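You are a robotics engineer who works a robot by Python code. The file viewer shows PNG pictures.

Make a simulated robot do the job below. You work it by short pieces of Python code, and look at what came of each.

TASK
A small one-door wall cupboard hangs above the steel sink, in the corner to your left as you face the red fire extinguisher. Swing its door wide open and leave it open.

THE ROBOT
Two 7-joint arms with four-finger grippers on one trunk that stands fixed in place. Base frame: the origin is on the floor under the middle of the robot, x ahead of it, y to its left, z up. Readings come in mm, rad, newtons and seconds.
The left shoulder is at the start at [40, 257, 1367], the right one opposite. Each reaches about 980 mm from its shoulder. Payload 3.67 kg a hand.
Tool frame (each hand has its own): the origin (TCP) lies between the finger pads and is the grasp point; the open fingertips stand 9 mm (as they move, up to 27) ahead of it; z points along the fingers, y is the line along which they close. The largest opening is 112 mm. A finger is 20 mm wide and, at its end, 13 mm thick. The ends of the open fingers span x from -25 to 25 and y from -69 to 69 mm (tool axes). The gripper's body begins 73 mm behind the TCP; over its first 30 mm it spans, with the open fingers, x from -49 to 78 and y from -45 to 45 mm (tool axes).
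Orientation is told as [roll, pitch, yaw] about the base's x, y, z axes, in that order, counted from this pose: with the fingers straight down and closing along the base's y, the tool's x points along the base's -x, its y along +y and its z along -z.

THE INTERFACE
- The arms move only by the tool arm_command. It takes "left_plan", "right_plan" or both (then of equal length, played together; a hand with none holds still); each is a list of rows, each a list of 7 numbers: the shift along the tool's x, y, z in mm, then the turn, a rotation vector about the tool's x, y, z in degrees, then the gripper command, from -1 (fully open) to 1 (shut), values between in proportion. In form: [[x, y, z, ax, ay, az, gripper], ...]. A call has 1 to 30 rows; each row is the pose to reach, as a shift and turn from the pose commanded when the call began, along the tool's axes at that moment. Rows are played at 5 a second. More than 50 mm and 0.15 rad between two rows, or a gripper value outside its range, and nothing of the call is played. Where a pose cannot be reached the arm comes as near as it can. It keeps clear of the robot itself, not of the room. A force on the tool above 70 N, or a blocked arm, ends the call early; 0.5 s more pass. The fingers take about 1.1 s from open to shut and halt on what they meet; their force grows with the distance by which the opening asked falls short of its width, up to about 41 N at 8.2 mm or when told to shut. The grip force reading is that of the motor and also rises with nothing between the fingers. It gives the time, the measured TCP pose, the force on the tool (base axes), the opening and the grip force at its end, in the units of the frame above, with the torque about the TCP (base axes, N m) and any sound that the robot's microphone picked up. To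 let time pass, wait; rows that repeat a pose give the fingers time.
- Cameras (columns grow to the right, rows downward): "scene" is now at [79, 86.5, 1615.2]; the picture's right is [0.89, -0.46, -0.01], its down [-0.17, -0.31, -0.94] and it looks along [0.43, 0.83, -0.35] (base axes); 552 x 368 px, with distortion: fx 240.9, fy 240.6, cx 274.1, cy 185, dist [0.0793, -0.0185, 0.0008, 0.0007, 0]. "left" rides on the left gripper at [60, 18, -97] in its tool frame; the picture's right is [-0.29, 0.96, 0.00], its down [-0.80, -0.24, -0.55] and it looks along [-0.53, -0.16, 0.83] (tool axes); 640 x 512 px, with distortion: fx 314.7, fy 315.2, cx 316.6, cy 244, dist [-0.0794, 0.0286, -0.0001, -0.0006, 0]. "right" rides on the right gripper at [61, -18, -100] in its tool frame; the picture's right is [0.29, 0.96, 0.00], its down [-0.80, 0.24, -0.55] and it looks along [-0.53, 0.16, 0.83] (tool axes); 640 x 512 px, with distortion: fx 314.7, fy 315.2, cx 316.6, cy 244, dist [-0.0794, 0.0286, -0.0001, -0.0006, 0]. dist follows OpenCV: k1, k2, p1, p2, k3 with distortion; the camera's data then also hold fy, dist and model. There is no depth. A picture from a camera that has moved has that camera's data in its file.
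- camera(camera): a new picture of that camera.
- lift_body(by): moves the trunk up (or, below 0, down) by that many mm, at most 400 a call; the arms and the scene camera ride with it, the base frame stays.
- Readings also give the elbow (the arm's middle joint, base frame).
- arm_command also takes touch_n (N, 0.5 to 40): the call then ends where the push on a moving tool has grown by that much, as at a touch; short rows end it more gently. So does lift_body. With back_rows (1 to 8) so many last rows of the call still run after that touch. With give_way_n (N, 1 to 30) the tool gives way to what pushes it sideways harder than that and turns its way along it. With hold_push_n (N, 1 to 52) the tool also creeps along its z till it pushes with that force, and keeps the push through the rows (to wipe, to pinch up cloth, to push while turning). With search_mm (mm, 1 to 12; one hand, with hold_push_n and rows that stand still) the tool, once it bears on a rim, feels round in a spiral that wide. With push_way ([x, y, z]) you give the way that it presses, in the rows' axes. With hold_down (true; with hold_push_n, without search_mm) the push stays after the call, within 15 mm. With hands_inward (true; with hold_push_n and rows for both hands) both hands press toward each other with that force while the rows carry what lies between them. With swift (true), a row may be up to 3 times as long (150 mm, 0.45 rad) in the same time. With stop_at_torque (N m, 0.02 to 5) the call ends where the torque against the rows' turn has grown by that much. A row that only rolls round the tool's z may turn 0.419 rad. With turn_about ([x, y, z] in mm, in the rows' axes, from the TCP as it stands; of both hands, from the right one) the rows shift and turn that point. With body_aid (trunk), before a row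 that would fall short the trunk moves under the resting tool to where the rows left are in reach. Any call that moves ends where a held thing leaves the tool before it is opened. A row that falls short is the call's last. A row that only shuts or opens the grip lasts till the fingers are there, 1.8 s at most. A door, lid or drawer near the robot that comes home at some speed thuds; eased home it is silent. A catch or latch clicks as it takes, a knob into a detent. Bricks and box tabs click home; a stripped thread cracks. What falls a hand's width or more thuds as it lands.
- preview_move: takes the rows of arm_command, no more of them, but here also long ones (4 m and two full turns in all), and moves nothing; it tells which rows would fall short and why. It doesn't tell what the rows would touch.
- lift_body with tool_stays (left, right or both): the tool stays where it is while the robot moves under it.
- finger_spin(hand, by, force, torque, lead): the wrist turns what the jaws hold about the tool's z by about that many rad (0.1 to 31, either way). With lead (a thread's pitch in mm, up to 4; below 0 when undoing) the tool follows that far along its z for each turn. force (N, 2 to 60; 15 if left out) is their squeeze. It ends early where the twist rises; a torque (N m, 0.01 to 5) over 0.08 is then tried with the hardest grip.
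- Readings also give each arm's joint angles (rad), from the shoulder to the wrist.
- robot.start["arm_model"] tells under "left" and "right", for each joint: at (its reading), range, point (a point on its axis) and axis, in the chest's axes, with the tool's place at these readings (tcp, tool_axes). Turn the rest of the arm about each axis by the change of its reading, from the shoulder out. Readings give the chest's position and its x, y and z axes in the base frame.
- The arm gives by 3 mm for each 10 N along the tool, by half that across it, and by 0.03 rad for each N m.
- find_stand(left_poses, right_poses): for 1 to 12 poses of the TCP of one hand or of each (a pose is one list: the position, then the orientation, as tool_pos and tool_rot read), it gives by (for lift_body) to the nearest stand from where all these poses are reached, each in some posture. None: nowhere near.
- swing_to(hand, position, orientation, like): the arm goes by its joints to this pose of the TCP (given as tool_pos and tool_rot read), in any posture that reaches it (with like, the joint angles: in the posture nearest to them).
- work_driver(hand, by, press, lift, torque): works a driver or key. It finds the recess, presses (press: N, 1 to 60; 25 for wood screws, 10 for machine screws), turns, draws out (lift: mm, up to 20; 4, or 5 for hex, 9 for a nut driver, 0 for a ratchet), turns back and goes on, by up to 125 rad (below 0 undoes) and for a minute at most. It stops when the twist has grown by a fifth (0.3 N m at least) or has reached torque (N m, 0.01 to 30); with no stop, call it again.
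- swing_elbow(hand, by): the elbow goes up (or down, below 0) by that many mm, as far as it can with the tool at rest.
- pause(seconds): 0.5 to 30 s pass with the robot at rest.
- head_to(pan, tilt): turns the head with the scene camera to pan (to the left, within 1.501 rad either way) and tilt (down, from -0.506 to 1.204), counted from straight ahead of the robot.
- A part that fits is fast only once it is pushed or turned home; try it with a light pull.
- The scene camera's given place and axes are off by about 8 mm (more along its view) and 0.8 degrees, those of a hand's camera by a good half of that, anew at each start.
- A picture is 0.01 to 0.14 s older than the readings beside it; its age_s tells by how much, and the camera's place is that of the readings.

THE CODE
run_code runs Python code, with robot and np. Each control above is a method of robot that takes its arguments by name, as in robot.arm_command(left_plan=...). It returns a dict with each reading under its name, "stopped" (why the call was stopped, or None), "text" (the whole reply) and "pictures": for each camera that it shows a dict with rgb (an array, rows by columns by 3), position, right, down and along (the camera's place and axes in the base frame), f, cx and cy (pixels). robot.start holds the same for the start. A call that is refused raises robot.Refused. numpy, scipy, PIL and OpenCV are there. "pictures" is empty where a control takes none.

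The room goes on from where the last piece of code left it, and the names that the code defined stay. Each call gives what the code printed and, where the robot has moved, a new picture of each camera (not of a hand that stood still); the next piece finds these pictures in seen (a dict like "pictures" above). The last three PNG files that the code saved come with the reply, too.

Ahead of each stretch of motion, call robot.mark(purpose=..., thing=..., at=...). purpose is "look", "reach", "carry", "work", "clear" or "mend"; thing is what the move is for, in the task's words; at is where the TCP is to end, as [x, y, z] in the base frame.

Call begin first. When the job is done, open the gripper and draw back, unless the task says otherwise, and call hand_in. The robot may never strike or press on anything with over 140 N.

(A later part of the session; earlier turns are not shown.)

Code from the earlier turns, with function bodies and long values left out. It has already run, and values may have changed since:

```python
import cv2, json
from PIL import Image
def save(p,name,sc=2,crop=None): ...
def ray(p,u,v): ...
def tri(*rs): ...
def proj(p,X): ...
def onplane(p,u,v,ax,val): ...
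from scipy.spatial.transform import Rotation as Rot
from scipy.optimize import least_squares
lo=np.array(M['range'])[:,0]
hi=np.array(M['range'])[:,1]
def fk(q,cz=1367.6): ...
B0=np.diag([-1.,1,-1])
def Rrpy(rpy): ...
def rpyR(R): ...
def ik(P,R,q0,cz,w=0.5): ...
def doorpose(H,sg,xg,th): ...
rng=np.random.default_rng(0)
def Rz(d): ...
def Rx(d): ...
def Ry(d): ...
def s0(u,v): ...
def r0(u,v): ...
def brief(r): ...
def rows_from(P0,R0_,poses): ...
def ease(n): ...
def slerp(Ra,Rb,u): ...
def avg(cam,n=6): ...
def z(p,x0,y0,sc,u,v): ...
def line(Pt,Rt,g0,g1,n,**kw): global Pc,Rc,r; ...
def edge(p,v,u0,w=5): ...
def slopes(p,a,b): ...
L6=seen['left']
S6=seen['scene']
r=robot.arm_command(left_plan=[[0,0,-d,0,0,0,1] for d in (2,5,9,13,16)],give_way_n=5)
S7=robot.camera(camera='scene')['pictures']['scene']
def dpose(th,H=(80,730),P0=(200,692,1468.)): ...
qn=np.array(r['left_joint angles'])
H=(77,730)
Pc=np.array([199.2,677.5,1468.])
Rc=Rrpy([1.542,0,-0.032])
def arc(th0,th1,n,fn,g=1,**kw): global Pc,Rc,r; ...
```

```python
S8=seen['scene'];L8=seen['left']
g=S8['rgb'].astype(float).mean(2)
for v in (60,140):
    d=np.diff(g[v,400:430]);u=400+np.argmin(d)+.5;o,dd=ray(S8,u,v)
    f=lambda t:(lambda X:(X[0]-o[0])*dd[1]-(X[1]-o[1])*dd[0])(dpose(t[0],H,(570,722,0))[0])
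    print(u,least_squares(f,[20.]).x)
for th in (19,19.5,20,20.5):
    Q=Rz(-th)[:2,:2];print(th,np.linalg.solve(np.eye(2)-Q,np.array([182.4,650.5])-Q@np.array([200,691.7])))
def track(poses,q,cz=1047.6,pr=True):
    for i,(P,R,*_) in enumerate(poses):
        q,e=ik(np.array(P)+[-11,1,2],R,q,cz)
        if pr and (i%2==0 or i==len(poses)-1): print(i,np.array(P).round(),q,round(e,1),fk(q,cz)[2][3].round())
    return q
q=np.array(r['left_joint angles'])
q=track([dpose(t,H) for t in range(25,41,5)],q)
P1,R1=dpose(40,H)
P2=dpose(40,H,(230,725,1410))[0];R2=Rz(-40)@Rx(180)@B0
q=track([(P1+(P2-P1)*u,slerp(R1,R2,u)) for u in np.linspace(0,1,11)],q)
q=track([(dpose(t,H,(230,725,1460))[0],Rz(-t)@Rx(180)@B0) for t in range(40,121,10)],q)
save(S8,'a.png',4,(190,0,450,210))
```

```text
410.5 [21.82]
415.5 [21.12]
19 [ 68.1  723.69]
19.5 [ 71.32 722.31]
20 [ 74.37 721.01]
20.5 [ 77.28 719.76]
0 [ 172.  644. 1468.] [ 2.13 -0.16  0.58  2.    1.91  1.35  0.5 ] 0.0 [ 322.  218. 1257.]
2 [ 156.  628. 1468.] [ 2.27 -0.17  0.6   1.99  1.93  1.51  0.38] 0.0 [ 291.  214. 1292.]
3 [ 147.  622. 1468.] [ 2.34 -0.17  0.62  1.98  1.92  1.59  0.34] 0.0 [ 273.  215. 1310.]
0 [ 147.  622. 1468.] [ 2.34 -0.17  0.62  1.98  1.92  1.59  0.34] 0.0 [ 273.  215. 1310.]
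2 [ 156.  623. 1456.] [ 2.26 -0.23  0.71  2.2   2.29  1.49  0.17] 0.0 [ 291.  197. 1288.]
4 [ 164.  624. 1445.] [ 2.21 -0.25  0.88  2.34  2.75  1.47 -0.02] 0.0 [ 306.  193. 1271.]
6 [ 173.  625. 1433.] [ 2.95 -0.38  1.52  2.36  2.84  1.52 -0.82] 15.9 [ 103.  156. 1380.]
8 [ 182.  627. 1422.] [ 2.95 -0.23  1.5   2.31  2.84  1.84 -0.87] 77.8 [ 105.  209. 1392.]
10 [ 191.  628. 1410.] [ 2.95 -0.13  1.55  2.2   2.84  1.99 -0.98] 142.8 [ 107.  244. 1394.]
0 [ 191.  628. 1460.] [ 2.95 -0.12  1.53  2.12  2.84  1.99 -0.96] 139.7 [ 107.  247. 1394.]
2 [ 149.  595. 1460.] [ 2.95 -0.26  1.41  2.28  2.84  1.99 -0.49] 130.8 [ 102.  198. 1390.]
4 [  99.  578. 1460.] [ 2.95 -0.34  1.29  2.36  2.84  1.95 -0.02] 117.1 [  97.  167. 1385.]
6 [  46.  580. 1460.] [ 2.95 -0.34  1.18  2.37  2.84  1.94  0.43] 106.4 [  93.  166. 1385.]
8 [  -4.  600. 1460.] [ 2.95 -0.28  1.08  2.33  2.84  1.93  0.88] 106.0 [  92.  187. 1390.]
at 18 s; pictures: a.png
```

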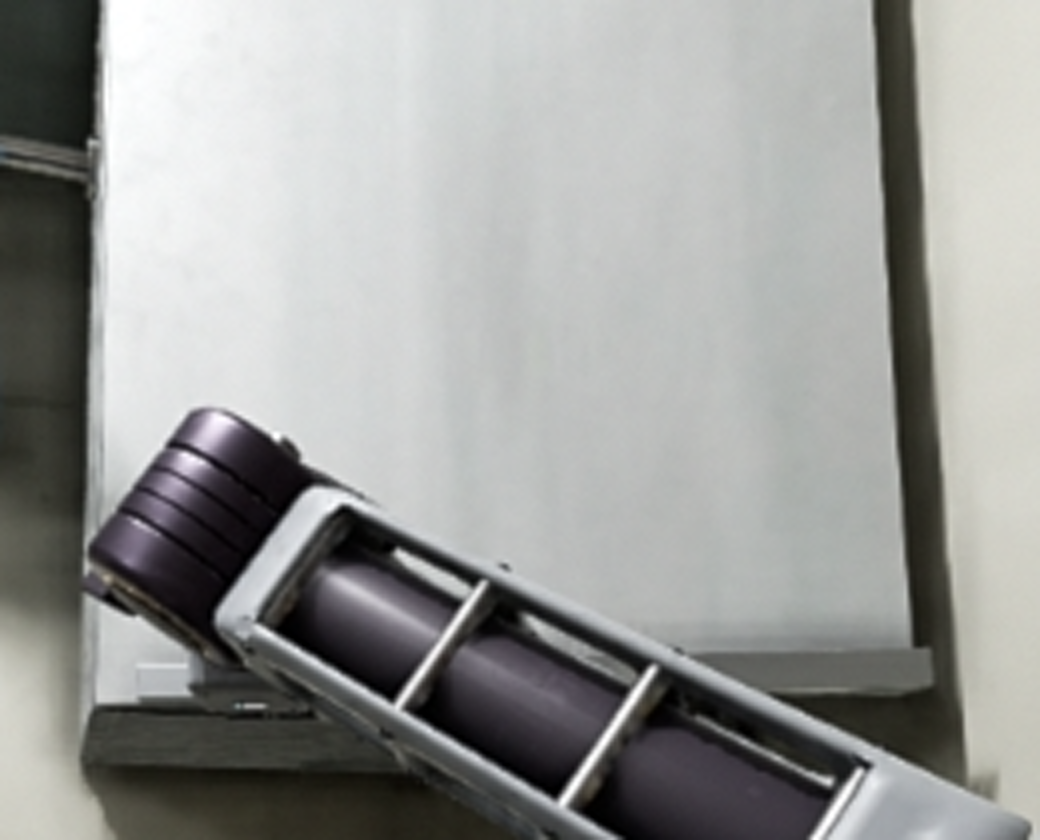

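```python
H=(75,724)
def upose(th,rho,tilt,zz=1460,off=0):
    # hand under the door's lower edge, leaning toward the hinge by tilt within the door plane
    return dpose(th,H,(H[0]+rho,724+off,zz))[0],Rz(-th)@Ry(-tilt)@Rx(180)@B0
for th,rho,tilt in ((40,150,0),(40,250,0),(40,250,30),(95,150,0),(95,250,0),(95,200,30)):
    sols=[]
    for k in range(50):
        q,e=ik(*upose(th,rho,tilt),rng.uniform(lo,hi),1047.6,w=0.1)
        if e<1 and q[1]<1.5: sols.append(q)
    sols.sort(key=lambda q:(q[5]>0,fk(q,1047.6)[2][3][2]))
    print(th,rho,tilt,len(sols));last=None
    for q in sols:
        E=fk(q,1047.6)[2][3]
        if last is None or np.linalg.norm(E-last)>50:
            print('    ',q,E.round());last=E
```

```text
40 150 0 17
     [ 0.5   0.77  0.98  2.06  2.84 -0.2   2.15] [168. 521. 853.]
     [ 0.06  0.94  1.16  2.06 -2.11 -0.32  1.01] [ 63. 557. 865.]
     [ 0.74  0.65  0.93  2.06  2.11 -0.32  2.76] [232. 489. 865.]
     [-0.06  0.96  1.22  2.06 -1.98 -0.38  0.92] [ 41. 563. 872.]
     [-0.63  1.03  1.55  2.06 -1.65 -0.65  0.79] [-50. 574. 922.]
     [ 2.03 -0.07  1.31  2.06  1.03 -1.54  2.76] [ 353.  262. 1211.]
     [ 0.41  0.81  1.01  2.06  0.09  0.19 -1.34] [145. 531. 852.]
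     [ 0.19  0.9   1.09  2.06  0.8   0.26 -1.95] [ 92. 549. 858.]
     [ 0.66  0.69  0.94  2.06 -0.85  0.27 -0.52] [210. 501. 859.]
     [ 0.93  0.53  0.92  2.06 -1.32  0.49 -0.21] [284. 455. 889.]
     [-0.81  1.02  1.66  2.06  1.55  0.73 -2.36] [-75. 573. 942.]
     [ 1.33  0.26  0.99  2.06 -1.67  0.9  -0.16] [368. 371. 987.]
40 250 0 24
     [ 0.66  0.63  0.71  2.12  2.84 -0.15  1.91] [225. 481. 848.]
     [-0.05  1.07  0.98  2.12 -1.66 -0.56  0.48] [ 50. 577. 901.]
     [-0.51  1.16  1.3   2.12 -1.52 -0.76  0.48] [ -7. 592. 947.]
     [-0.98  1.18  1.65  2.12 -1.42 -0.92  0.5 ] [-48. 594. 992.]
     [ 1.86 -0.29  1.27  2.12  1.12 -1.4   2.6 ] [ 368.  184. 1157.]
     [ 0.56  0.72  0.72  2.12  0.42  0.16 -1.89] [194. 503. 849.]
     [ 0.7   0.59  0.71  2.12 -0.57  0.17 -0.99] [238. 471. 849.]
     [ 0.49  0.78  0.73  2.12  0.79  0.2  -2.22] [172. 518. 851.]
     [ 0.79  0.5   0.71  2.12 -1.01  0.25 -0.62] [269. 444. 856.]
     [ 0.36  0.87  0.77  2.12  1.13  0.3  -2.49] [136. 539. 860.]
     [ 0.96  0.32  0.75  2.12 -1.38  0.45 -0.39] [321. 389. 882.]
40 250 30 17
     [ 0.86  0.53  0.4   2.05 -1.98 -0.57  0.22] [283. 445. 876.]
     [ 0.73  0.78  0.34  2.05 -1.72 -0.8   0.12] [225. 511. 888.]
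     [ 0.61  1.    0.32  2.05 -1.55 -1.01  0.1 ] [169. 558. 917.]
     [ 1.33 -0.2   0.77  2.05  2.16 -0.47  1.9 ] [384. 209. 987.]
     [ 0.09  1.39  0.61  2.05 -1.29 -1.39  0.16] [  70.  606. 1006.]
     [ 2.82 -0.38  2.17  2.05  1.02 -1.72  1.92] [ 163.  151. 1361.]
     [ 2.95 -0.29  2.28  2.05  0.9  -1.83  1.84] [ 127.  180. 1381.]
     [ 0.95  0.35  0.46  2.05  0.85  0.42 -2.71] [321. 390. 882.]
     [ 1.03  0.21  0.52  2.05  0.46  0.33 -2.41] [346. 345. 895.]
     [ 1.12  0.06  0.59  2.05 -0.12  0.31 -1.92] [366. 296. 919.]
     [ 1.21 -0.06  0.66  2.05 -0.59  0.36 -1.53] [378. 255. 946.]
     [ 1.39 -0.26  0.82  2.05 -1.1   0.54 -1.17] [ 384.  190. 1007.]
     [-0.41  1.46  1.06  2.05  1.91  1.47 -2.95] [  50.  609. 1031.]
95 150 0 20
     [ 0.21  0.83  1.4   2.29  1.61 -0.08 -1.64] [ 89. 538. 840.]
     [ 0.43  0.79  1.28  2.29  1.53 -0.22 -1.64] [142. 529. 848.]
     [ 0.65  0.74  1.19  2.29  1.47 -0.37 -1.68] [193. 516. 864.]
     [ 0.94  0.64  1.08  2.29  1.4  -0.59 -1.74] [263. 488. 902.]
     [ 1.15  0.53  1.03  2.29  1.33 -0.77 -1.8 ] [310. 459. 946.]
     [ 1.4   0.39  1.    2.29  1.24 -0.99 -1.89] [ 352.  416. 1012.]
     [ 0.08  0.84  1.46  2.29 -0.36  0.01  0.37] [ 60. 540. 839.]
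     [ 0.31  0.82  1.34  2.29 -1.58  0.14  1.51] [113. 534. 843.]
     [ 0.85  0.67  1.11  2.29 -1.72  0.52  1.42] [244. 497. 890.]
     [-0.89  0.74  1.96  2.29  1.75  0.61 -1.36] [-155.  515.  907.]
95 250 0 0
95 200 30 0
at 18 s; pictures: none, as the robot has not moved
```

```python
def vpose(th,rho,tilt,zz=1460,off=0):
    P,R=upose(th,rho,tilt,zz,off);return P,R@Rz(180)
def handpts(w):
    a=w/2;pts=[]
    for x in (-25,25):
        for sy in (-1,1):
            pts+=[(x,sy*a,26),(x,sy*(a+13),26),(x,sy*a,-10),(x,sy*(a+24),-15),(x,sy*(a+24),-35),(x,sy*45,-73)]
    for x in (-49,78):
        for y in (-45,45): pts+=[(x,y,-73),(x,y,-103)]
    pts+=[(105,y,zz) for y in (-5,55) for zz in (-90,-150)]+[(-72,y,zz) for y in (-25,25) for zz in(-85,-135)]
    pts+=[(50*np.cos(t),50*np.sin(t),zz) for t in np.arange(8)*np.pi/4 for zz in(-160,-220,-255)]
    return np.array(pts,float)
def boxd(X,a,b): return np.linalg.norm(np.maximum(0,np.maximum(np.array(a)-X,X-np.array(b))),axis=1).min()
def clear(P,R,w,th):
    X=P+handpts(w)@R.T;Hh=np.array([H[0],H[1],0]);Xd=Hh+(X-Hh)@Rz(th).T
    return round(min(boxd(Xd,(70,719,1457),(572,738,2090)),boxd(Xd,(105,710,1457),(580,720,1479)))),round(boxd(X,(70,740,1457),(575,1100,2090)))
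def sm(t): t=np.clip(t,0,1);return t*t*(3-2*t)
def transition(P1,R1,q1,th1,rho,tilt,n=26):
    P2,R2=vpose(th1,rho,tilt,1405)
    q2,e=ik(P2+[-11,1,2],R2,np.array([1.8,-0.1,1.1,2.1,1.3,-1.2,-0.3]),1047.6)
    poses=[]
    t=np.arange(1,n+1)/n;v=np.minimum(1,np.minimum((t-.5/n)/.3,(1-t+.5/n)/.15));U=np.cumsum(v)/v.sum()
    E1=fk(q1,1047.6)[1].T@R1
    for tt,u in zip(t,U):
        R=fk(q1+(q2-q1)*u,1047.6)[1]@slerp(E1,np.eye(3),u)
        P=P1.copy();P[:2]+=(P2-P1)[:2]*sm((tt-.2)/.8)-R1[:2,2]*28*sm(tt/.14)*(1-sm((tt-.2)/.8))
        P[2]+=(1390-P1[2])*sm((tt-.05)/.3)+15*sm((tt-.7)/.3)
        poses.append((P,R))
    return poses,q2
for th1,rho,tilt in ((35,160,10),(35,130,20)):
    q1=track([dpose(t,H) for t in range(25,th1+1,5)],np.array(r['left_joint angles']),pr=False)
    poses,q2=transition(*dpose(th1,H),q1,th1,rho,tilt);print('q2',q2)
    q=track(poses,q1)
    print([clear(P,R,60,th1) for P,R in poses])
    print('max step',max(Rot.from_matrix(a[1].T@b[1]).magnitude() for a,b in zip(poses,poses[1:])),Rot.from_matrix(poses[0][1].T@poses[-1][1]).magnitude())
    q=track([vpose(t,rho,tilt) for t in range(th1,126,10)],q)
```

```text
q2 [ 1.7  -0.09  1.27  2.12  1.37 -1.22 -0.48]
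0 [ 156.  622. 1468.] [ 2.26 -0.18  0.59  2.    1.91  1.51  0.39] 0.0 [ 293.  210. 1289.]
2 [ 144.  605. 1458.] [ 2.21 -0.2   0.53  2.06  1.87  1.5   0.38] 0.0 [ 302.  201. 1277.]
4 [ 143.  603. 1432.] [ 2.08 -0.2   0.49  2.15  1.85  1.43  0.35] 0.0 [ 328.  200. 1243.]
6 [ 144.  604. 1404.] [ 1.9  -0.18  0.45  2.23  1.81  1.32  0.34] 0.0 [ 360.  206. 1188.]
8 [ 149.  606. 1390.] [ 1.69 -0.13  0.41  2.26  1.73  1.18  0.38] 0.0 [ 384.  225. 1121.]
10 [ 155.  609. 1390.] [ 1.52 -0.04  0.4   2.23  1.63  1.06  0.43] 0.0 [ 392.  256. 1060.]
12 [ 163.  612. 1390.] [1.35 0.07 0.41 2.2  1.52 0.96 0.47] 0.0 [ 388.  293. 1002.]
14 [ 172.  616. 1390.] [1.19 0.18 0.44 2.18 1.42 0.87 0.49] 0.0 [369. 332. 947.]
16 [ 181.  621. 1390.] [1.02 0.29 0.5  2.16 1.33 0.77 0.52] 0.0 [338. 372. 898.]
18 [ 189.  625. 1390.] [0.84 0.4  0.59 2.15 1.24 0.66 0.55] 0.0 [292. 411. 856.]
20 [ 197.  628. 1394.] [0.64 0.52 0.71 2.15 1.16 0.54 0.6 ] 0.0 [235. 451. 827.]
22 [ 203.  631. 1400.] [0.41 0.65 0.86 2.14 1.07 0.45 0.71] 0.0 [165. 490. 814.]
24 [ 206.  632. 1404.] [0.26 0.73 0.97 2.12 1.   0.41 0.8 ] 0.0 [119. 511. 816.]
25 [ 206.  632. 1405.] [0.23 0.74 0.99 2.12 0.99 0.41 0.81] 0.0 [113. 513. 817.]
[(6, 83), (16, 92), (18, 100), (16, 103), (14, 104), (11, 105), (18, 106), (29, 108), (30, 109), (27, 110), (24, 106), (20, 103), (17, 99), (15, 96), (15, 94), (16, 91), (18, 89), (20, 86), (21, 84), (24, 80), (24, 76), (25, 72), (26, 69), (27, 66), (27, 64), (27, 64)]
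max step 0.15950852581529826 3.010459619076795
0 [ 206.  632. 1460.] [0.44 0.83 0.89 2.05 1.06 0.3  0.7 ] 0.0 [151. 532. 858.]
2 [ 167.  593. 1460.] [ 0.75  0.59  0.88  2.24  1.12 -0.11  0.82] 0.0 [245. 473. 859.]
4 [ 116.  569. 1460.] [ 1.03  0.46  0.91  2.36  0.95 -0.52  1.23] 0.0 [310. 435. 907.]
6 [  61.  565. 1460.] [ 1.21  0.51  0.96  2.4   0.92 -0.82  1.66] 0.0 [321. 451. 962.]
8 [   7.  579. 1460.] [ 1.37  0.65  1.01  2.34  0.99 -1.05  2.03] 0.0 [ 302.  490. 1011.]
9 [ -17.  593. 1460.] [ 1.44  0.72  1.03  2.28  1.04 -1.13  2.19] 0.0 [ 286.  509. 1031.]
q2 [ 1.78 -0.13  1.29  2.11  1.41 -1.12 -0.55]
0 [ 156.  622. 1468.] [ 2.26 -0.18  0.59  2.    1.91  1.51  0.39] 0.0 [ 293.  210. 1289.]
2 [ 144.  605. 1458.] [ 2.21 -0.2   0.53  2.06  1.87  1.51  0.37] 0.0 [ 302.  201. 1278.]
4 [ 143.  603. 1432.] [ 2.09 -0.21  0.5   2.15  1.85  1.44  0.34] 0.0 [ 327.  200. 1246.]
6 [ 144.  604. 1404.] [ 1.92 -0.19  0.46  2.23  1.82  1.33  0.32] 0.0 [ 357.  205. 1194.]
8 [ 146.  607. 1390.] [ 1.73 -0.13  0.42  2.26  1.76  1.2   0.34] 0.0 [ 381.  223. 1132.]
10 [ 150.  612. 1390.] [ 1.57 -0.05  0.41  2.24  1.66  1.08  0.37] 0.0 [ 391.  252. 1076.]
12 [ 155.  618. 1390.] [1.41 0.05 0.42 2.21 1.57 0.98 0.4 ] 0.0 [ 391.  286. 1022.]
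14 [ 161.  624. 1390.] [1.26 0.15 0.45 2.18 1.48 0.88 0.41] 0.0 [378. 322. 971.]
16 [ 166.  631. 1390.] [1.11 0.25 0.51 2.17 1.4  0.78 0.42] 0.0 [353. 360. 922.]
18 [ 171.  637. 1390.] [0.94 0.36 0.59 2.15 1.32 0.67 0.44] 0.0 [316. 397. 879.]
20 [ 176.  643. 1394.] [0.76 0.47 0.69 2.14 1.24 0.56 0.48] 0.0 [267. 435. 846.]
22 [ 179.  647. 1400.] [0.56 0.59 0.82 2.13 1.15 0.47 0.57] 0.0 [207. 473. 825.]
24 [ 181.  649. 1404.] [0.43 0.67 0.91 2.12 1.09 0.43 0.64] 0.0 [167. 494. 820.]
25 [ 181.  649. 1405.] [0.42 0.68 0.92 2.11 1.09 0.42 0.65] 0.0 [162. 497. 820.]
[(6, 83), (16, 92), (18, 100), (17, 103), (14, 103), (12, 105), (19, 106), (28, 107), (29, 107), (26, 107), (23, 105), (20, 100), (17, 96), (16, 92), (16, 89), (17, 86), (18, 83), (20, 80), (21, 77), (23, 73), (23, 69), (23, 64), (24, 59), (24, 55), (25, 52), (25, 52)]
max step 0.15265917569369927 2.8879037492792956
0 [ 181.  649. 1460.] [0.63 0.75 0.81 2.04 1.15 0.33 0.52] 0.0 [200. 513. 866.]
2 [ 150.  618. 1460.] [ 1.09  0.35  0.83  2.23  1.   -0.27  0.68] 0.0 [335. 400. 918.]
4 [ 109.  598. 1460.] [ 1.36  0.22  0.87  2.36  0.74 -0.71  1.1 ] 0.0 [374. 356. 998.]
6 [  64.  594. 1460.] [ 1.57  0.27  0.89  2.4   0.64 -1.08  1.49] 0.0 [ 371.  375. 1070.]
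8 [  20.  606. 1460.] [ 1.79  0.41  0.89  2.34  0.65 -1.39  1.84] 0.0 [ 341.  419. 1135.]
9 [   0.  618. 1460.] [ 1.89  0.48  0.89  2.28  0.68 -1.52  1.99] 0.0 [ 319.  440. 1162.]
at 18 s; pictures: none, as the robot has not moved
```

```python
def ppose(th,b,lag=0):
    # lean up by b degrees about the lip's upper front edge
    C=np.array([200,711.,1478]);P=C+Rx(b)@(np.array([200,692,1468.])-C);R=Rx(90+b)@B0
    C2=np.array([220,715.,1468]);P=C2+Rz(lag)@(P-C2);R=Rz(lag)@R
    Hh=np.array([H[0],H[1],0.]);return Hh+Rz(-th)@(P-Hh),Rz(-th)@R
qn=np.array(r['left_joint angles'])
for cz in (1047.6,960,885):
  for b in (0,10,15,20,25):
    q=qn.copy();best=None
    for th in np.arange(22.5,120,2.5):
        P,R=ppose(th,b*sm((th-40)/45));q,e=ik(P+[-11,1,2],R,q,cz)
        if e>1.5: break
        best=(th,q.copy(),fk(q,cz)[2][3].round())
    print(cz,b,*best)
print(robot.preview_move(left_plan=rows_from(Pc,Rc,[(*ppose(t,0),1) for t in range(25,101,5)]))['text'])
print(robot.preview_move(left_plan=rows_from(Pc,Rc,[(*ppose(t,15*sm((t-40)/45)),1) for t in range(25,101,5)]))['text'])
```

```text
1047.6 0 75.0 [ 2.92 -0.14  0.88  1.72  1.7   1.99  0.12] [  97.  231. 1395.]
1047.6 10 75.0 [ 2.89 -0.15  0.88  1.82  1.84  1.99  0.09] [ 106.  229. 1394.]
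1047.6 15 77.5 [ 2.94 -0.16  0.93  1.85  1.88  1.99  0.06] [  89.  227. 1396.]
1047.6 20 77.5 [ 2.94 -0.16  0.94  1.91  1.96  1.99  0.05] [  93.  226. 1396.]
1047.6 25 77.5 [ 2.93 -0.16  0.96  1.95  2.04  1.99  0.04] [  96.  225. 1395.]
960 0 75.0 [ 2.95 -0.07  0.84  1.42  1.83  1.99  0.36] [  87.  256. 1310.]
960 10 77.5 [ 2.94 -0.08  0.85  1.53  1.96  1.99  0.33] [  90.  253. 1310.]
960 15 77.5 [ 2.91 -0.08  0.84  1.6   2.05  1.99  0.32] [ 101.  253. 1308.]
960 20 80.0 [ 2.93 -0.09  0.89  1.64  2.12  1.99  0.3 ] [  94.  251. 1309.]
960 25 80.0 [ 2.91 -0.1   0.9   1.71  2.19  1.97  0.29] [ 100.  247. 1308.]
885 0 72.5 [2.95 0.05 0.7  1.13 2.03 1.97 0.61] [  83.  295. 1233.]
885 10 77.5 [2.95 0.04 0.75 1.24 2.15 1.98 0.57] [  84.  292. 1234.]
885 15 80.0 [2.95 0.03 0.78 1.31 2.22 1.97 0.55] [  85.  290. 1234.]
885 20 82.5 [2.95 0.02 0.81 1.37 2.29 1.97 0.54] [  86.  289. 1234.]
885 25 85.0 [2.95 0.02 0.84 1.42 2.37 1.97 0.54] [  86.  288. 1234.]
left hand would fall short: row 13, 14, 15, 16 (row 13: joint 1, 6 at its end (1 is at the shoulder); short by 12.0 mm and 0.087 rad; another posture of the arm reaches the last pose; with body_aid the robot looks for a place from which the rows are in reach)
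left hand would fall short: row 13, 14, 15, 16 (row 13: joint 1, 6 at its end (1 is at the shoulder); short by 8.0 mm and 0.052 rad; another posture of the arm reaches the last pose; with body_aid the robot looks for a place from which the rows are in reach)
at 18 s; pictures: scene
```

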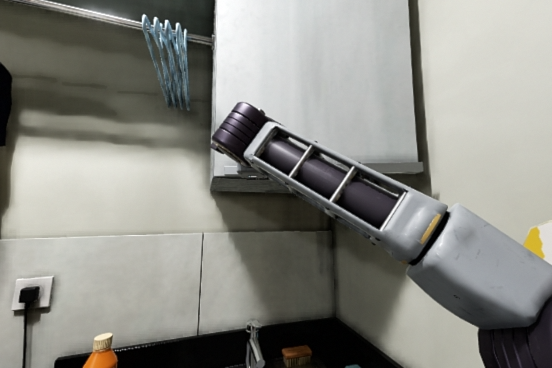

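```python
robot.mark(purpose="work",thing="cupboard door",at=[182,650,1468])
r=robot.lift_body(by=-65,tool_stays='left');print(r['text'])
```

```text
t: 19.9
left_tool_pos: [182.3, 650.3, 1468.6]
left_tool_rot: [1.542, 0.001, -0.33]
left_contact_force: [5.9, -3.0, -7.5]
left_wrist_torque: [0.1, 0.05, -0.02]
left_gripper_width: 21.2
left_gripper_force: 41.2
left_joint angles: [2.176, -0.093, 0.531, 1.754, 1.796, 1.293, 0.721]
left_elbow: [310.7, 238.3, 1204.9]
right_tool_pos: [351.9, 21.6, 1230.6]
right_tool_rot: [0.004, 0.0, 0.0]
right_contact_force: [0.2, -0.5, 0.5]
right_wrist_torque: [-0.01, -0.01, 0.03]
right_gripper_width: 112.2
right_gripper_force: 0.0
right_joint angles: [2.505, 0.255, -1.471, 1.349, -0.691, 2.007, -1.789]
right_elbow: [243.6, -311.2, 1264.5]
trunk travel left (down, up): [-103.0, 411.0]
chest position: [8.1, -3.3, 982.3]
chest axes: [[1.0, 0.0, -0.0085], [0.0001, 1.0, 0.0027], [0.0085, -0.0027, 1.0]]
head pan, tilt: [1.302, -0.148]
at 20 s; pictures: scene, right
```

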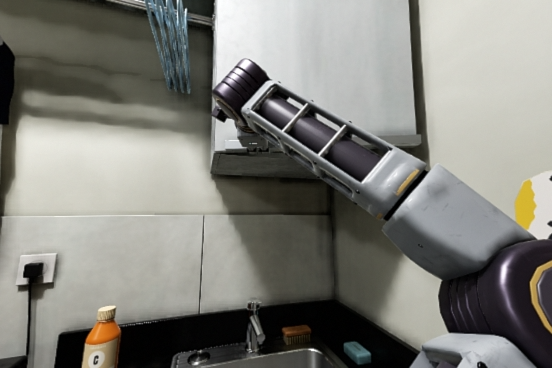

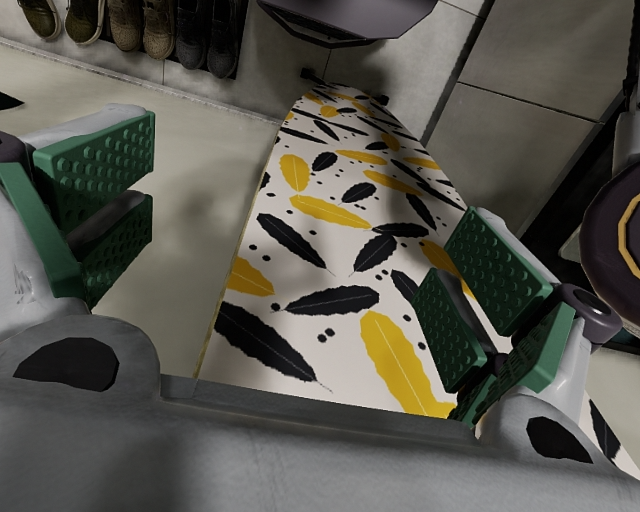

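```python
H=(74.5,722.5)
Pc=np.array([179.2,652.2,1474.]);Rc=Rrpy([1.571,0,-0.349])
print(ppose(20,0,1)[0])
robot.mark(purpose="work",thing="cupboard door",at=ppose(60,0,1)[0].round().tolist())
arc(20,60,14,lambda t:ppose(t,0,1))
```

```text
[ 182.26  650.45 1468.  ]
{'stopped': None, 't': 23.1, 'left_tool_pos': [112.7, 600.4, 1467.7], 'left_tool_rot': [1.557, 0.0, -1.013], 'left_contact_force': [-1.5, 17.9, 13.9], 'left_wrist_torque': [0.3, 0.46, -0.3], 'left_gripper_width': 21.7, 'left_gripper_force': 40.7, 'left_joint angles': [2.665, -0.131, 0.688, 1.67, 1.871, 1.824, 0.358], 'left_elbow': [179.8, 232.5, 1305.6], 'chest position': [5.5, -2.1, 981.3]}
cmd [ 110.74  598.04 1468.  ] [1.571, 0.0, -1.03]
at 23 s; pictures: scene, left
```

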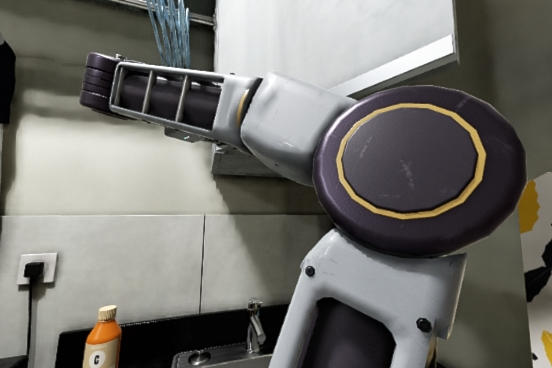

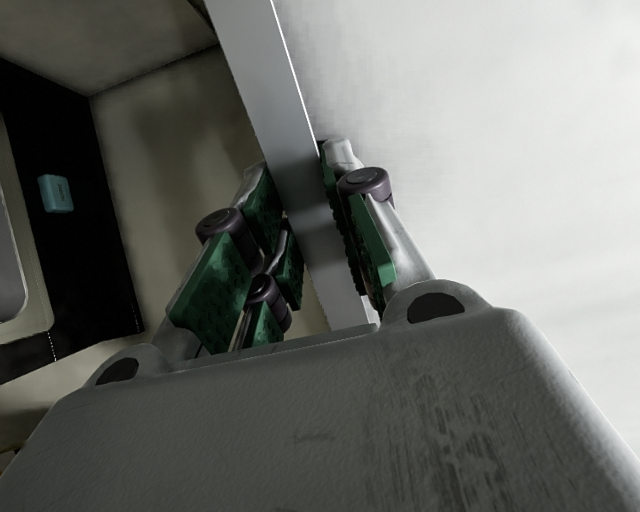

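```python
S9=seen['scene'];L9=seen['left']
save(S9,'a.png',6,(330,10,490,120));save(L9,'b.png',4,(160,90,440,350))
a=onplane(S9,455,53,2,1465);b=onplane(S9,356,97,2,1465);print(a,b,np.degrees(np.arctan2(*(b-a)[[1,0]]*[1,-1])))
for th in (58,59,60,61):
    Q=Rz(-th)[:2,:2];print(th,np.linalg.solve(np.eye(2)-Q,np.array([112.7,600.4])-Q@np.array([200,691.2])))
print(ppose(60,0,1)[0],ppose(59,0,1)[0])
def ingrip(p):
    # pull's front face in the tool frame, from its apparent height
    t=dict(p);t.update({k:L6[k] for k in ('position','right','down','along')})
    out=[]
    for v in (5,40,80,120):
        ut=edge(t,v,int(273+v*.32));ub=edge(t,v+20,int(201+(v+20)*.39))
        a=onplane(t,ut,v,1,711);b=onplane(t,ub,v+20,1,711);out.append((a[0],round(a[2]-b[2],1)))
    return np.array(out).tolist()
for p in (L6,L8,L9): print(ingrip(p))
```

```text
[ 314.  282. 1465.] [ 264.1  388.5 1465. ] 64.89481434885604
58 [ 74.45 724.55]
59 [ 76.11 722.95]
60 [ 77.71 721.4 ]
61 [ 79.28 719.9 ]
[ 110.74  598.04 1468.  ] [ 112.91  598.69 1468.  ]
[[126.5, 20.8], [136.2, 20.8], [148.4, 20.5], [162.1, 20.8]]
[[126.5, 19.8], [136.2, 19.8], [148.5, 19.8], [162.1, 20.1]]
[[126.6, 19.6], [136.3, 19.5], [148.5, 19.8], [162.2, 19.7]]
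at 23 s; pictures: a.png, b.png
```

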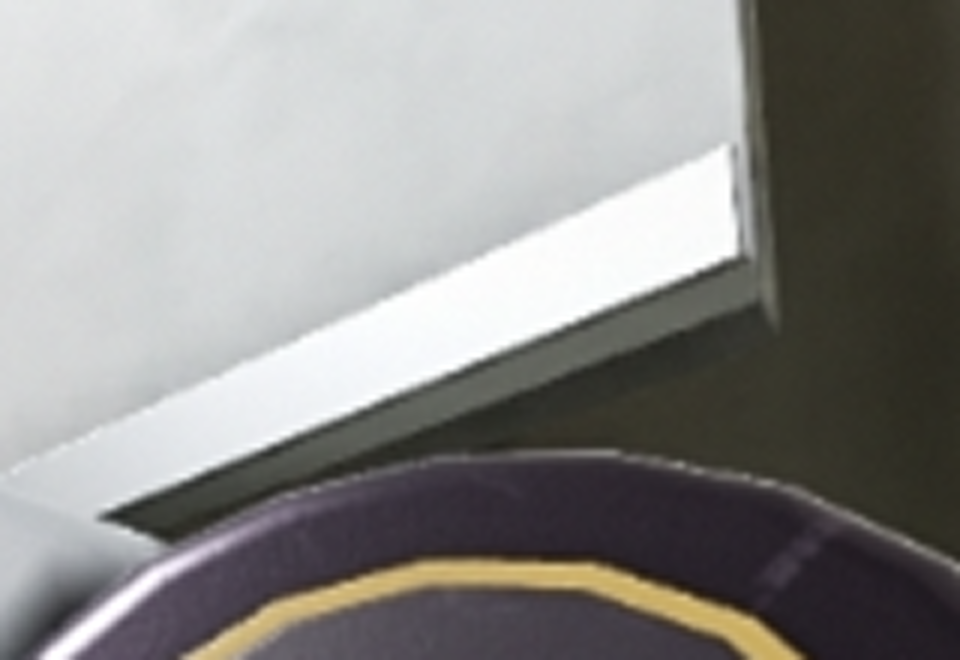

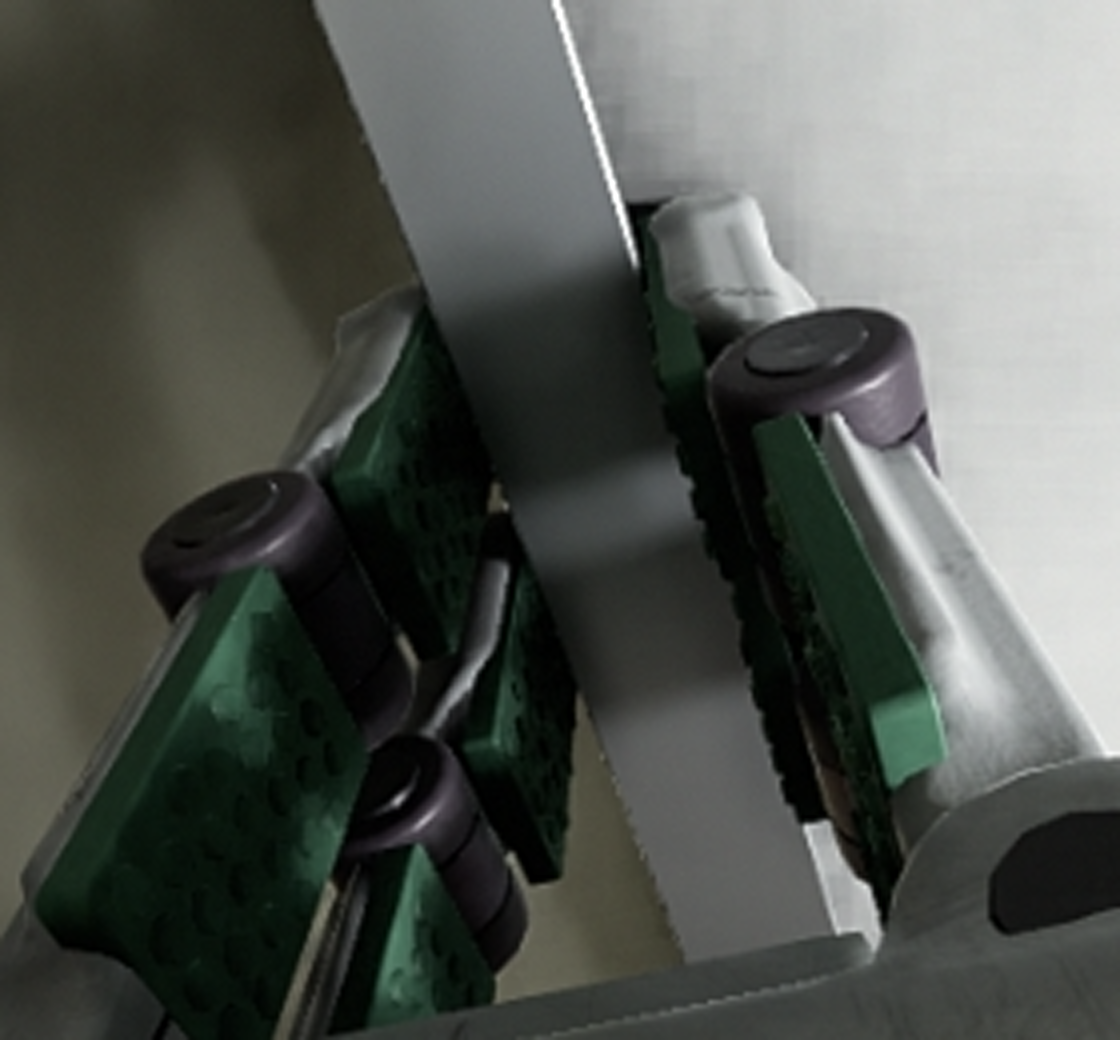

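```python
T=dict(L6);R6=Rrpy([1.566,0,-0.003]);P6=np.array([200,692.2,1468.2])
T.update(position=R6.T@(L6['position']-P6),right=R6.T@L6['right'],down=R6.T@L6['down'],along=R6.T@L6['along'])
ims=[]
for p in (L6,L8,L9):
    im=cv2.resize(p['rgb'][125:325,225:385],None,fx=4,fy=4,interpolation=cv2.INTER_CUBIC)
    im=(255*(im/255.)**0.6).astype(np.uint8).copy()
    for x in (25,5,-5,-25):
        for zz,c in ((28,(255,0,0)),(18,(255,255,0)),(8,(0,0,255))):
            u,v=proj(T,[x,-10.85-3.7,zz])[0];cv2.circle(im,(int((u+.5-225)*4),int((v+.5-125)*4)),2,c,-1)
    ims.append(im)
Image.fromarray(np.hstack(ims)).save('a.png')
```

```text
at 23 s; pictures: a.png
```

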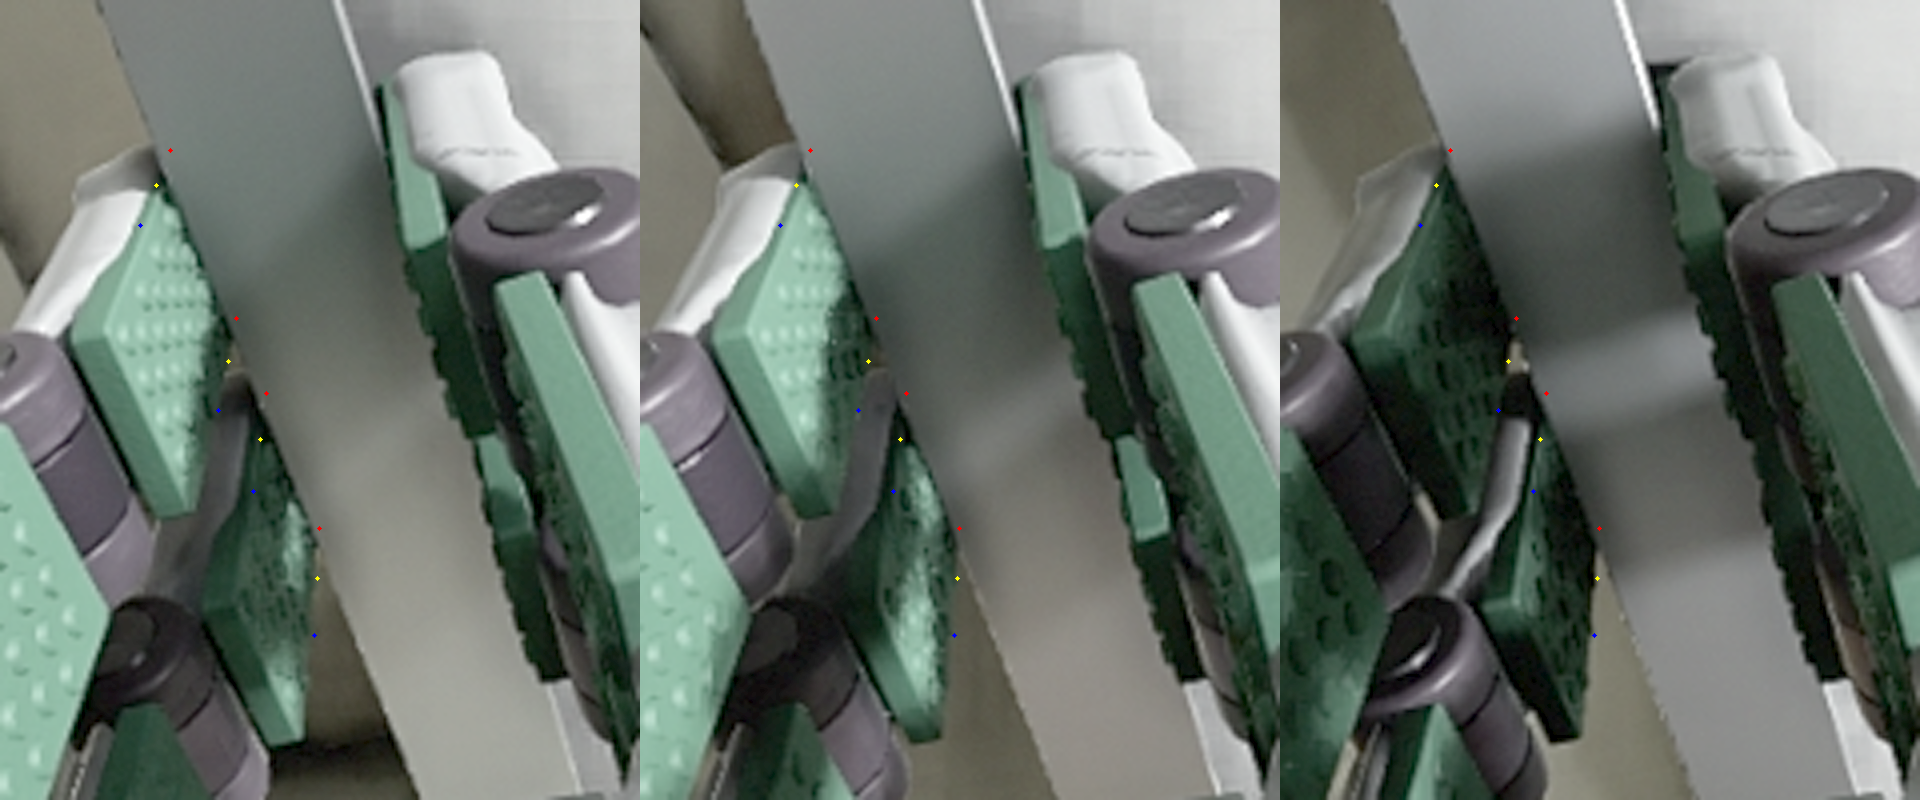

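```python
Q=Rz(-60.5)[:2,:2];H=tuple(np.linalg.solve(np.eye(2)-Q,np.array([140.1,599.9])-Q@np.array([215,715.])));print(H,ppose(60.5,0,2.5)[0])
Pc=np.array([113.0,596.0,1464.2]);Rc=Rrpy([1.571,0,-1.03])
fn=lambda t:ppose(t,3*(t-60.5)/22.5,2+8*(t-60.5)/22.5)
pv=robot.preview_move(left_plan=rows_from(Pc,Rc,[(*fn(t),1) for t in np.arange(62,101,2.)]));print(pv['text'])
q=track([fn(t) for t in np.arange(63,100,4.)],np.array(r['left_joint angles']),cz=982)
pv=robot.preview_move(left_plan=rows_from(Pc,Rc,[(*fn(t),1) for t in np.arange(63,84,2.)]))
if pv['text'].startswith('every'):
    robot.mark(purpose="work",thing="cupboard door",at=fn(83)[0].round().tolist())
    arc(60.5,83,9,fn,g=0.70)
```

```text
(np.float64(78.86738519709132), np.float64(721.666575575481)) [ 112.46  600.32 1468.  ]
left hand would fall short: row 16, 17, 18, 19, 20 (row 16: joint 1, 6 at its end (1 is at the shoulder); short by 6.0 mm and 0.035 rad; another posture of the arm reaches the last pose; with body_aid the robot looks for a place from which the rows are in reach)
0 [ 107.  599. 1468.] [ 2.7  -0.12  0.7   1.66  1.88  1.85  0.34] 0.0 [ 169.  233. 1310.]
2 [  89.  595. 1468.] [ 2.77 -0.11  0.72  1.62  1.88  1.92  0.32] 0.0 [ 144.  241. 1319.]
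4 [  71.  593. 1467.] [ 2.86 -0.08  0.75  1.58  1.88  1.99  0.3 ] 0.0 [ 116.  249. 1327.]
6 [  53.  594. 1467.] [ 2.95 -0.1   0.83  1.55  1.83  1.99  0.28] 9.9 [  86.  246. 1332.]
8 [  35.  598. 1467.] [ 2.95 -0.09  0.84  1.57  1.87  1.99  0.28] 40.0 [  86.  248. 1332.]
9 [  26.  601. 1466.] [ 2.95 -0.09  0.84  1.57  1.89  1.99  0.29] 55.0 [  87.  250. 1332.]
{'stopped': None, 't': 25.2, 'left_tool_pos': [63.2, 591.6, 1467.0], 'left_tool_rot': [1.605, 0.0, -1.261], 'left_contact_force': [2.3, 4.0, -4.2], 'left_wrist_torque': [0.41, 0.52, -0.28], 'left_gripper_width': 22.4, 'left_gripper_force': 24.2, 'left_joint angles': [2.883, -0.065, 0.761, 1.553, 1.874, 2.018, 0.304], 'left_elbow': [102.8, 256.1, 1327.8], 'chest position': [6.5, -2.7, 980.2]}
cmd [  62.13  593.34 1467.02] [1.623, -0.0, -1.274]
at 25 s; pictures: scene, left
```

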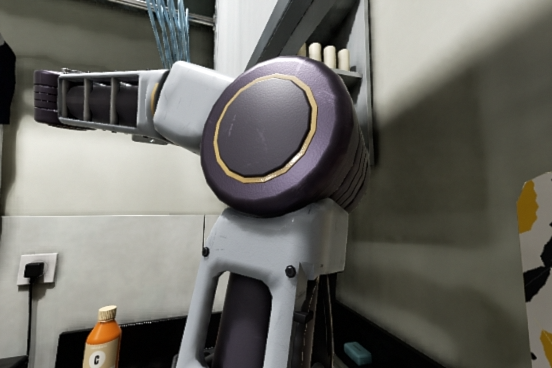

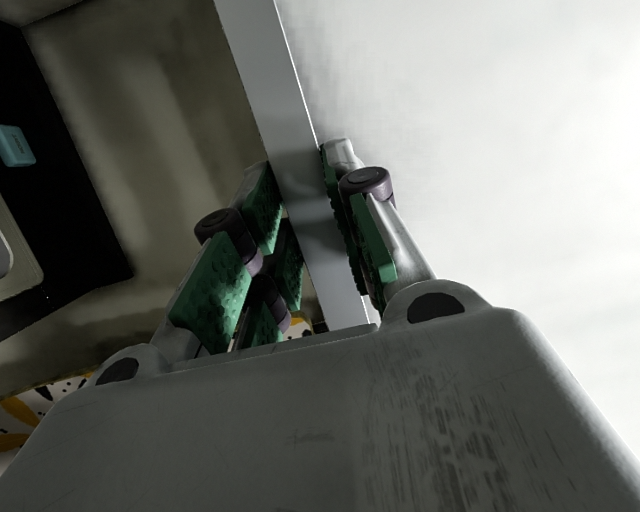

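```python
S10=seen['scene'];L10=seen['left']
def gripview(ps,name='a.png'):
    ims=[]
    for p in ps:
        im=cv2.resize(p['rgb'][125:325,225:385],None,fx=4,fy=4,interpolation=cv2.INTER_CUBIC)
        im=(255*(im/255.)**0.5).astype(np.uint8).copy()
        for x in (25,5,-5,-25):
            for zz,c in ((28,(255,0,0)),(18,(255,255,0)),(8,(0,0,255))):
                u,v=proj(T,[x,-10.85-3.7,zz])[0];cv2.circle(im,(int((u+.5-225)*4),int((v+.5-125)*4)),2,c,-1)
        ims.append(im)
    Image.fromarray(np.hstack(ims)).save(name)
gripview((L9,L10));save(S10,'b.png',6,(200,0,390,110))
fn=lambda t:ppose(t,3+2*(t-83)/10,10+6*(t-83)/10)
print(robot.preview_move(left_plan=rows_from(Pc,Rc,[(*fn(t),1) for t in np.arange(84,104,1.)]))['text'])
```

```text
left hand would fall short: row 11, 12, 13, 14, 15, 16, 17, 18, 19, 20 (row 11: joint 1, 6 at its end (1 is at the shoulder); short by 5.0 mm and 0.017 rad; another posture of the arm reaches the last pose; with body_aid the robot looks for a place from which the rows are in reach)
at 25 s; pictures: scene, a.png, b.png
```

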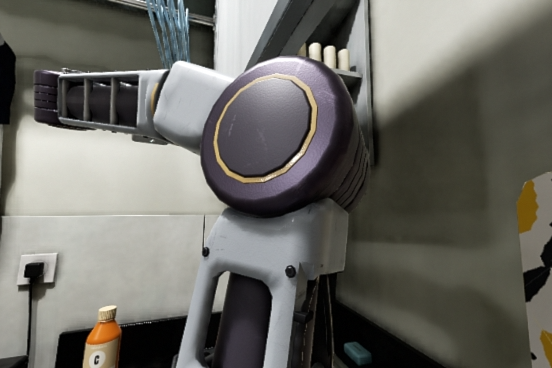

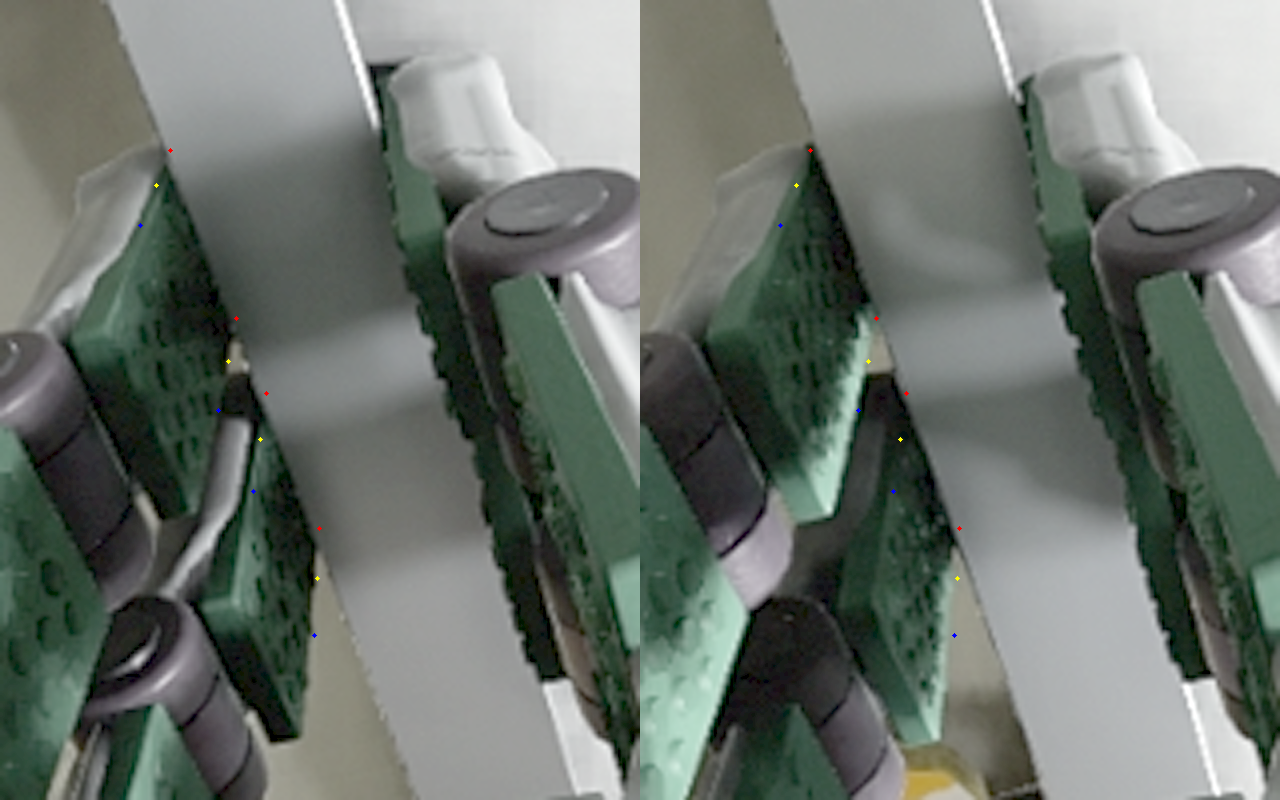

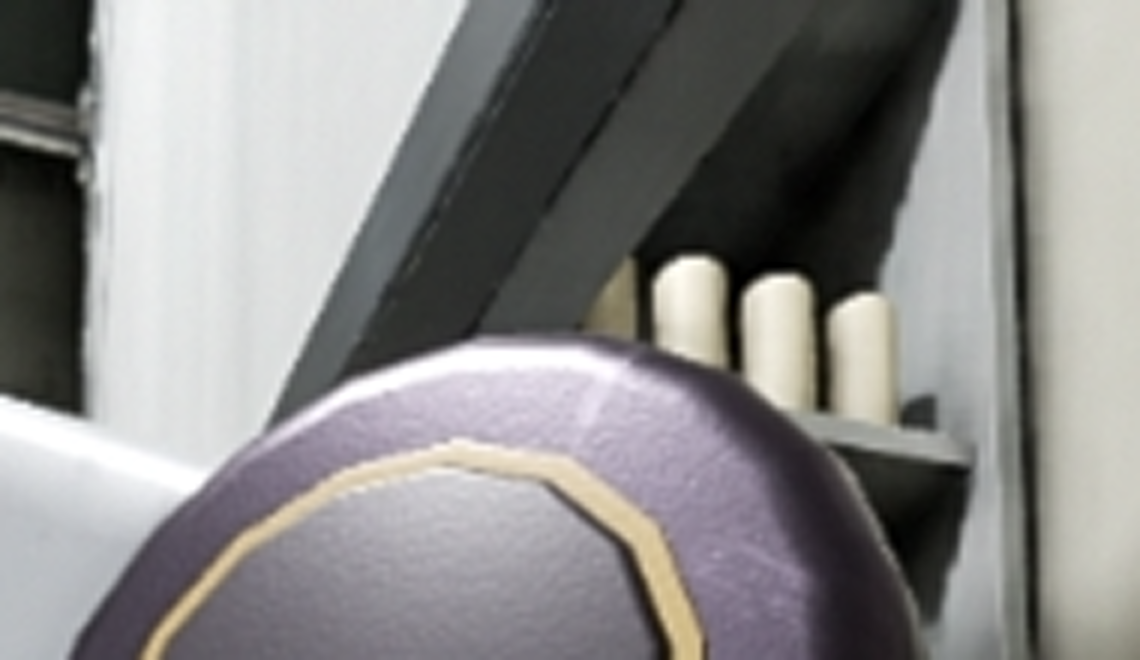

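```python
def dang(p,pts):
    for u,v in pts:
        a=onplane(p,u,v,2,1465);print(a,round(float(np.degrees(np.arctan2(722-a[1],a[0]-72))),1))
dang(S10,[(313,0),(279.5,55.3)])
fn=lambda t:ppose(t,3+1*(t-83)/10,10+4.5*(t-83)/10)
Pc=Pc+[0,-0.5,1.0]
poses=[(*fn(t),0.70) for t in (83.7,85,86.3,87.5,88.5,89.3,90,90.6,91.2,91.7,92)]
plan=rows_from(Pc,Rc,poses)
print(robot.preview_move(left_plan=plan)['text'])
robot.mark(purpose="work",thing="cupboard door",at=fn(91)[0].round().tolist())
r=robot.arm_command(left_plan=plan,touch_n=9);print(r['text']);print(poses[-1][0],rpyR(poses[-1][1]))
L11=robot.camera(camera='left')['pictures']['left'];S11=robot.camera(camera='scene')['pictures']['scene']
gripview((L10,L11));save(S11,'b.png',6,(170,0,390,110))
```

```text
[ 135.6  257.6 1465. ] 82.2
[ 127.6  328.1 1465. ] 82.0
left hand would fall short: row 10, 11 (row 10: joint 1, 6 at its end (1 is at the shoulder); short by 4.0 mm and 0.017 rad; another posture of the arm reaches the last pose; with body_aid the robot looks for a place from which the rows are in reach)
t: 27.4
left_tool_pos: [47.9, 594.1, 1468.1]
left_tool_rot: [1.621, -0.008, -1.314]
left_contact_force: [0.7, 3.3, -0.1]
left_wrist_torque: [0.29, 0.53, 0.03]
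left_gripper_width: 22.4
left_gripper_force: 25.3
left_joint angles: [2.976, -0.072, 0.822, 1.51, 1.822, 2.019, 0.29]
left_elbow: [77.1, 256.0, 1331.9]
left hand out of reach, approached as far as the arm can: row 10 (row 10: joint 1, 6 at its end (1 is at the shoulder); short by 5.0 mm and 0.017 rad)
right_tool_pos: [352.7, 21.8, 1230.0]
right_tool_rot: [0.004, 0.0, -0.002]
right_contact_force: [0.0, 0.0, 0.1]
right_wrist_torque: [0.01, -0.01, 0.03]
right_gripper_width: 112.2
right_gripper_force: 0.0
right_joint angles: [2.499, 0.255, -1.473, 1.351, -0.693, 2.005, -1.791]
right_elbow: [246.8, -313.5, 1263.1]
left joints allow a turn about the tool's z of: [3.316, -2.618]
trunk travel left (down, up): [-103.0, 411.0]
chest position: [6.3, -3.1, 980.3]
chest axes: [[1.0, 0.0001, -0.0066], [-0.0001, 1.0, 0.0025], [0.0066, -0.0025, 1.0]]
head pan, tilt: [1.302, -0.148]
[  41.32  595.76 1466.73] [ 1.64  0.   -1.36]
at 27 s; pictures: scene, left, a.png, b.png
```

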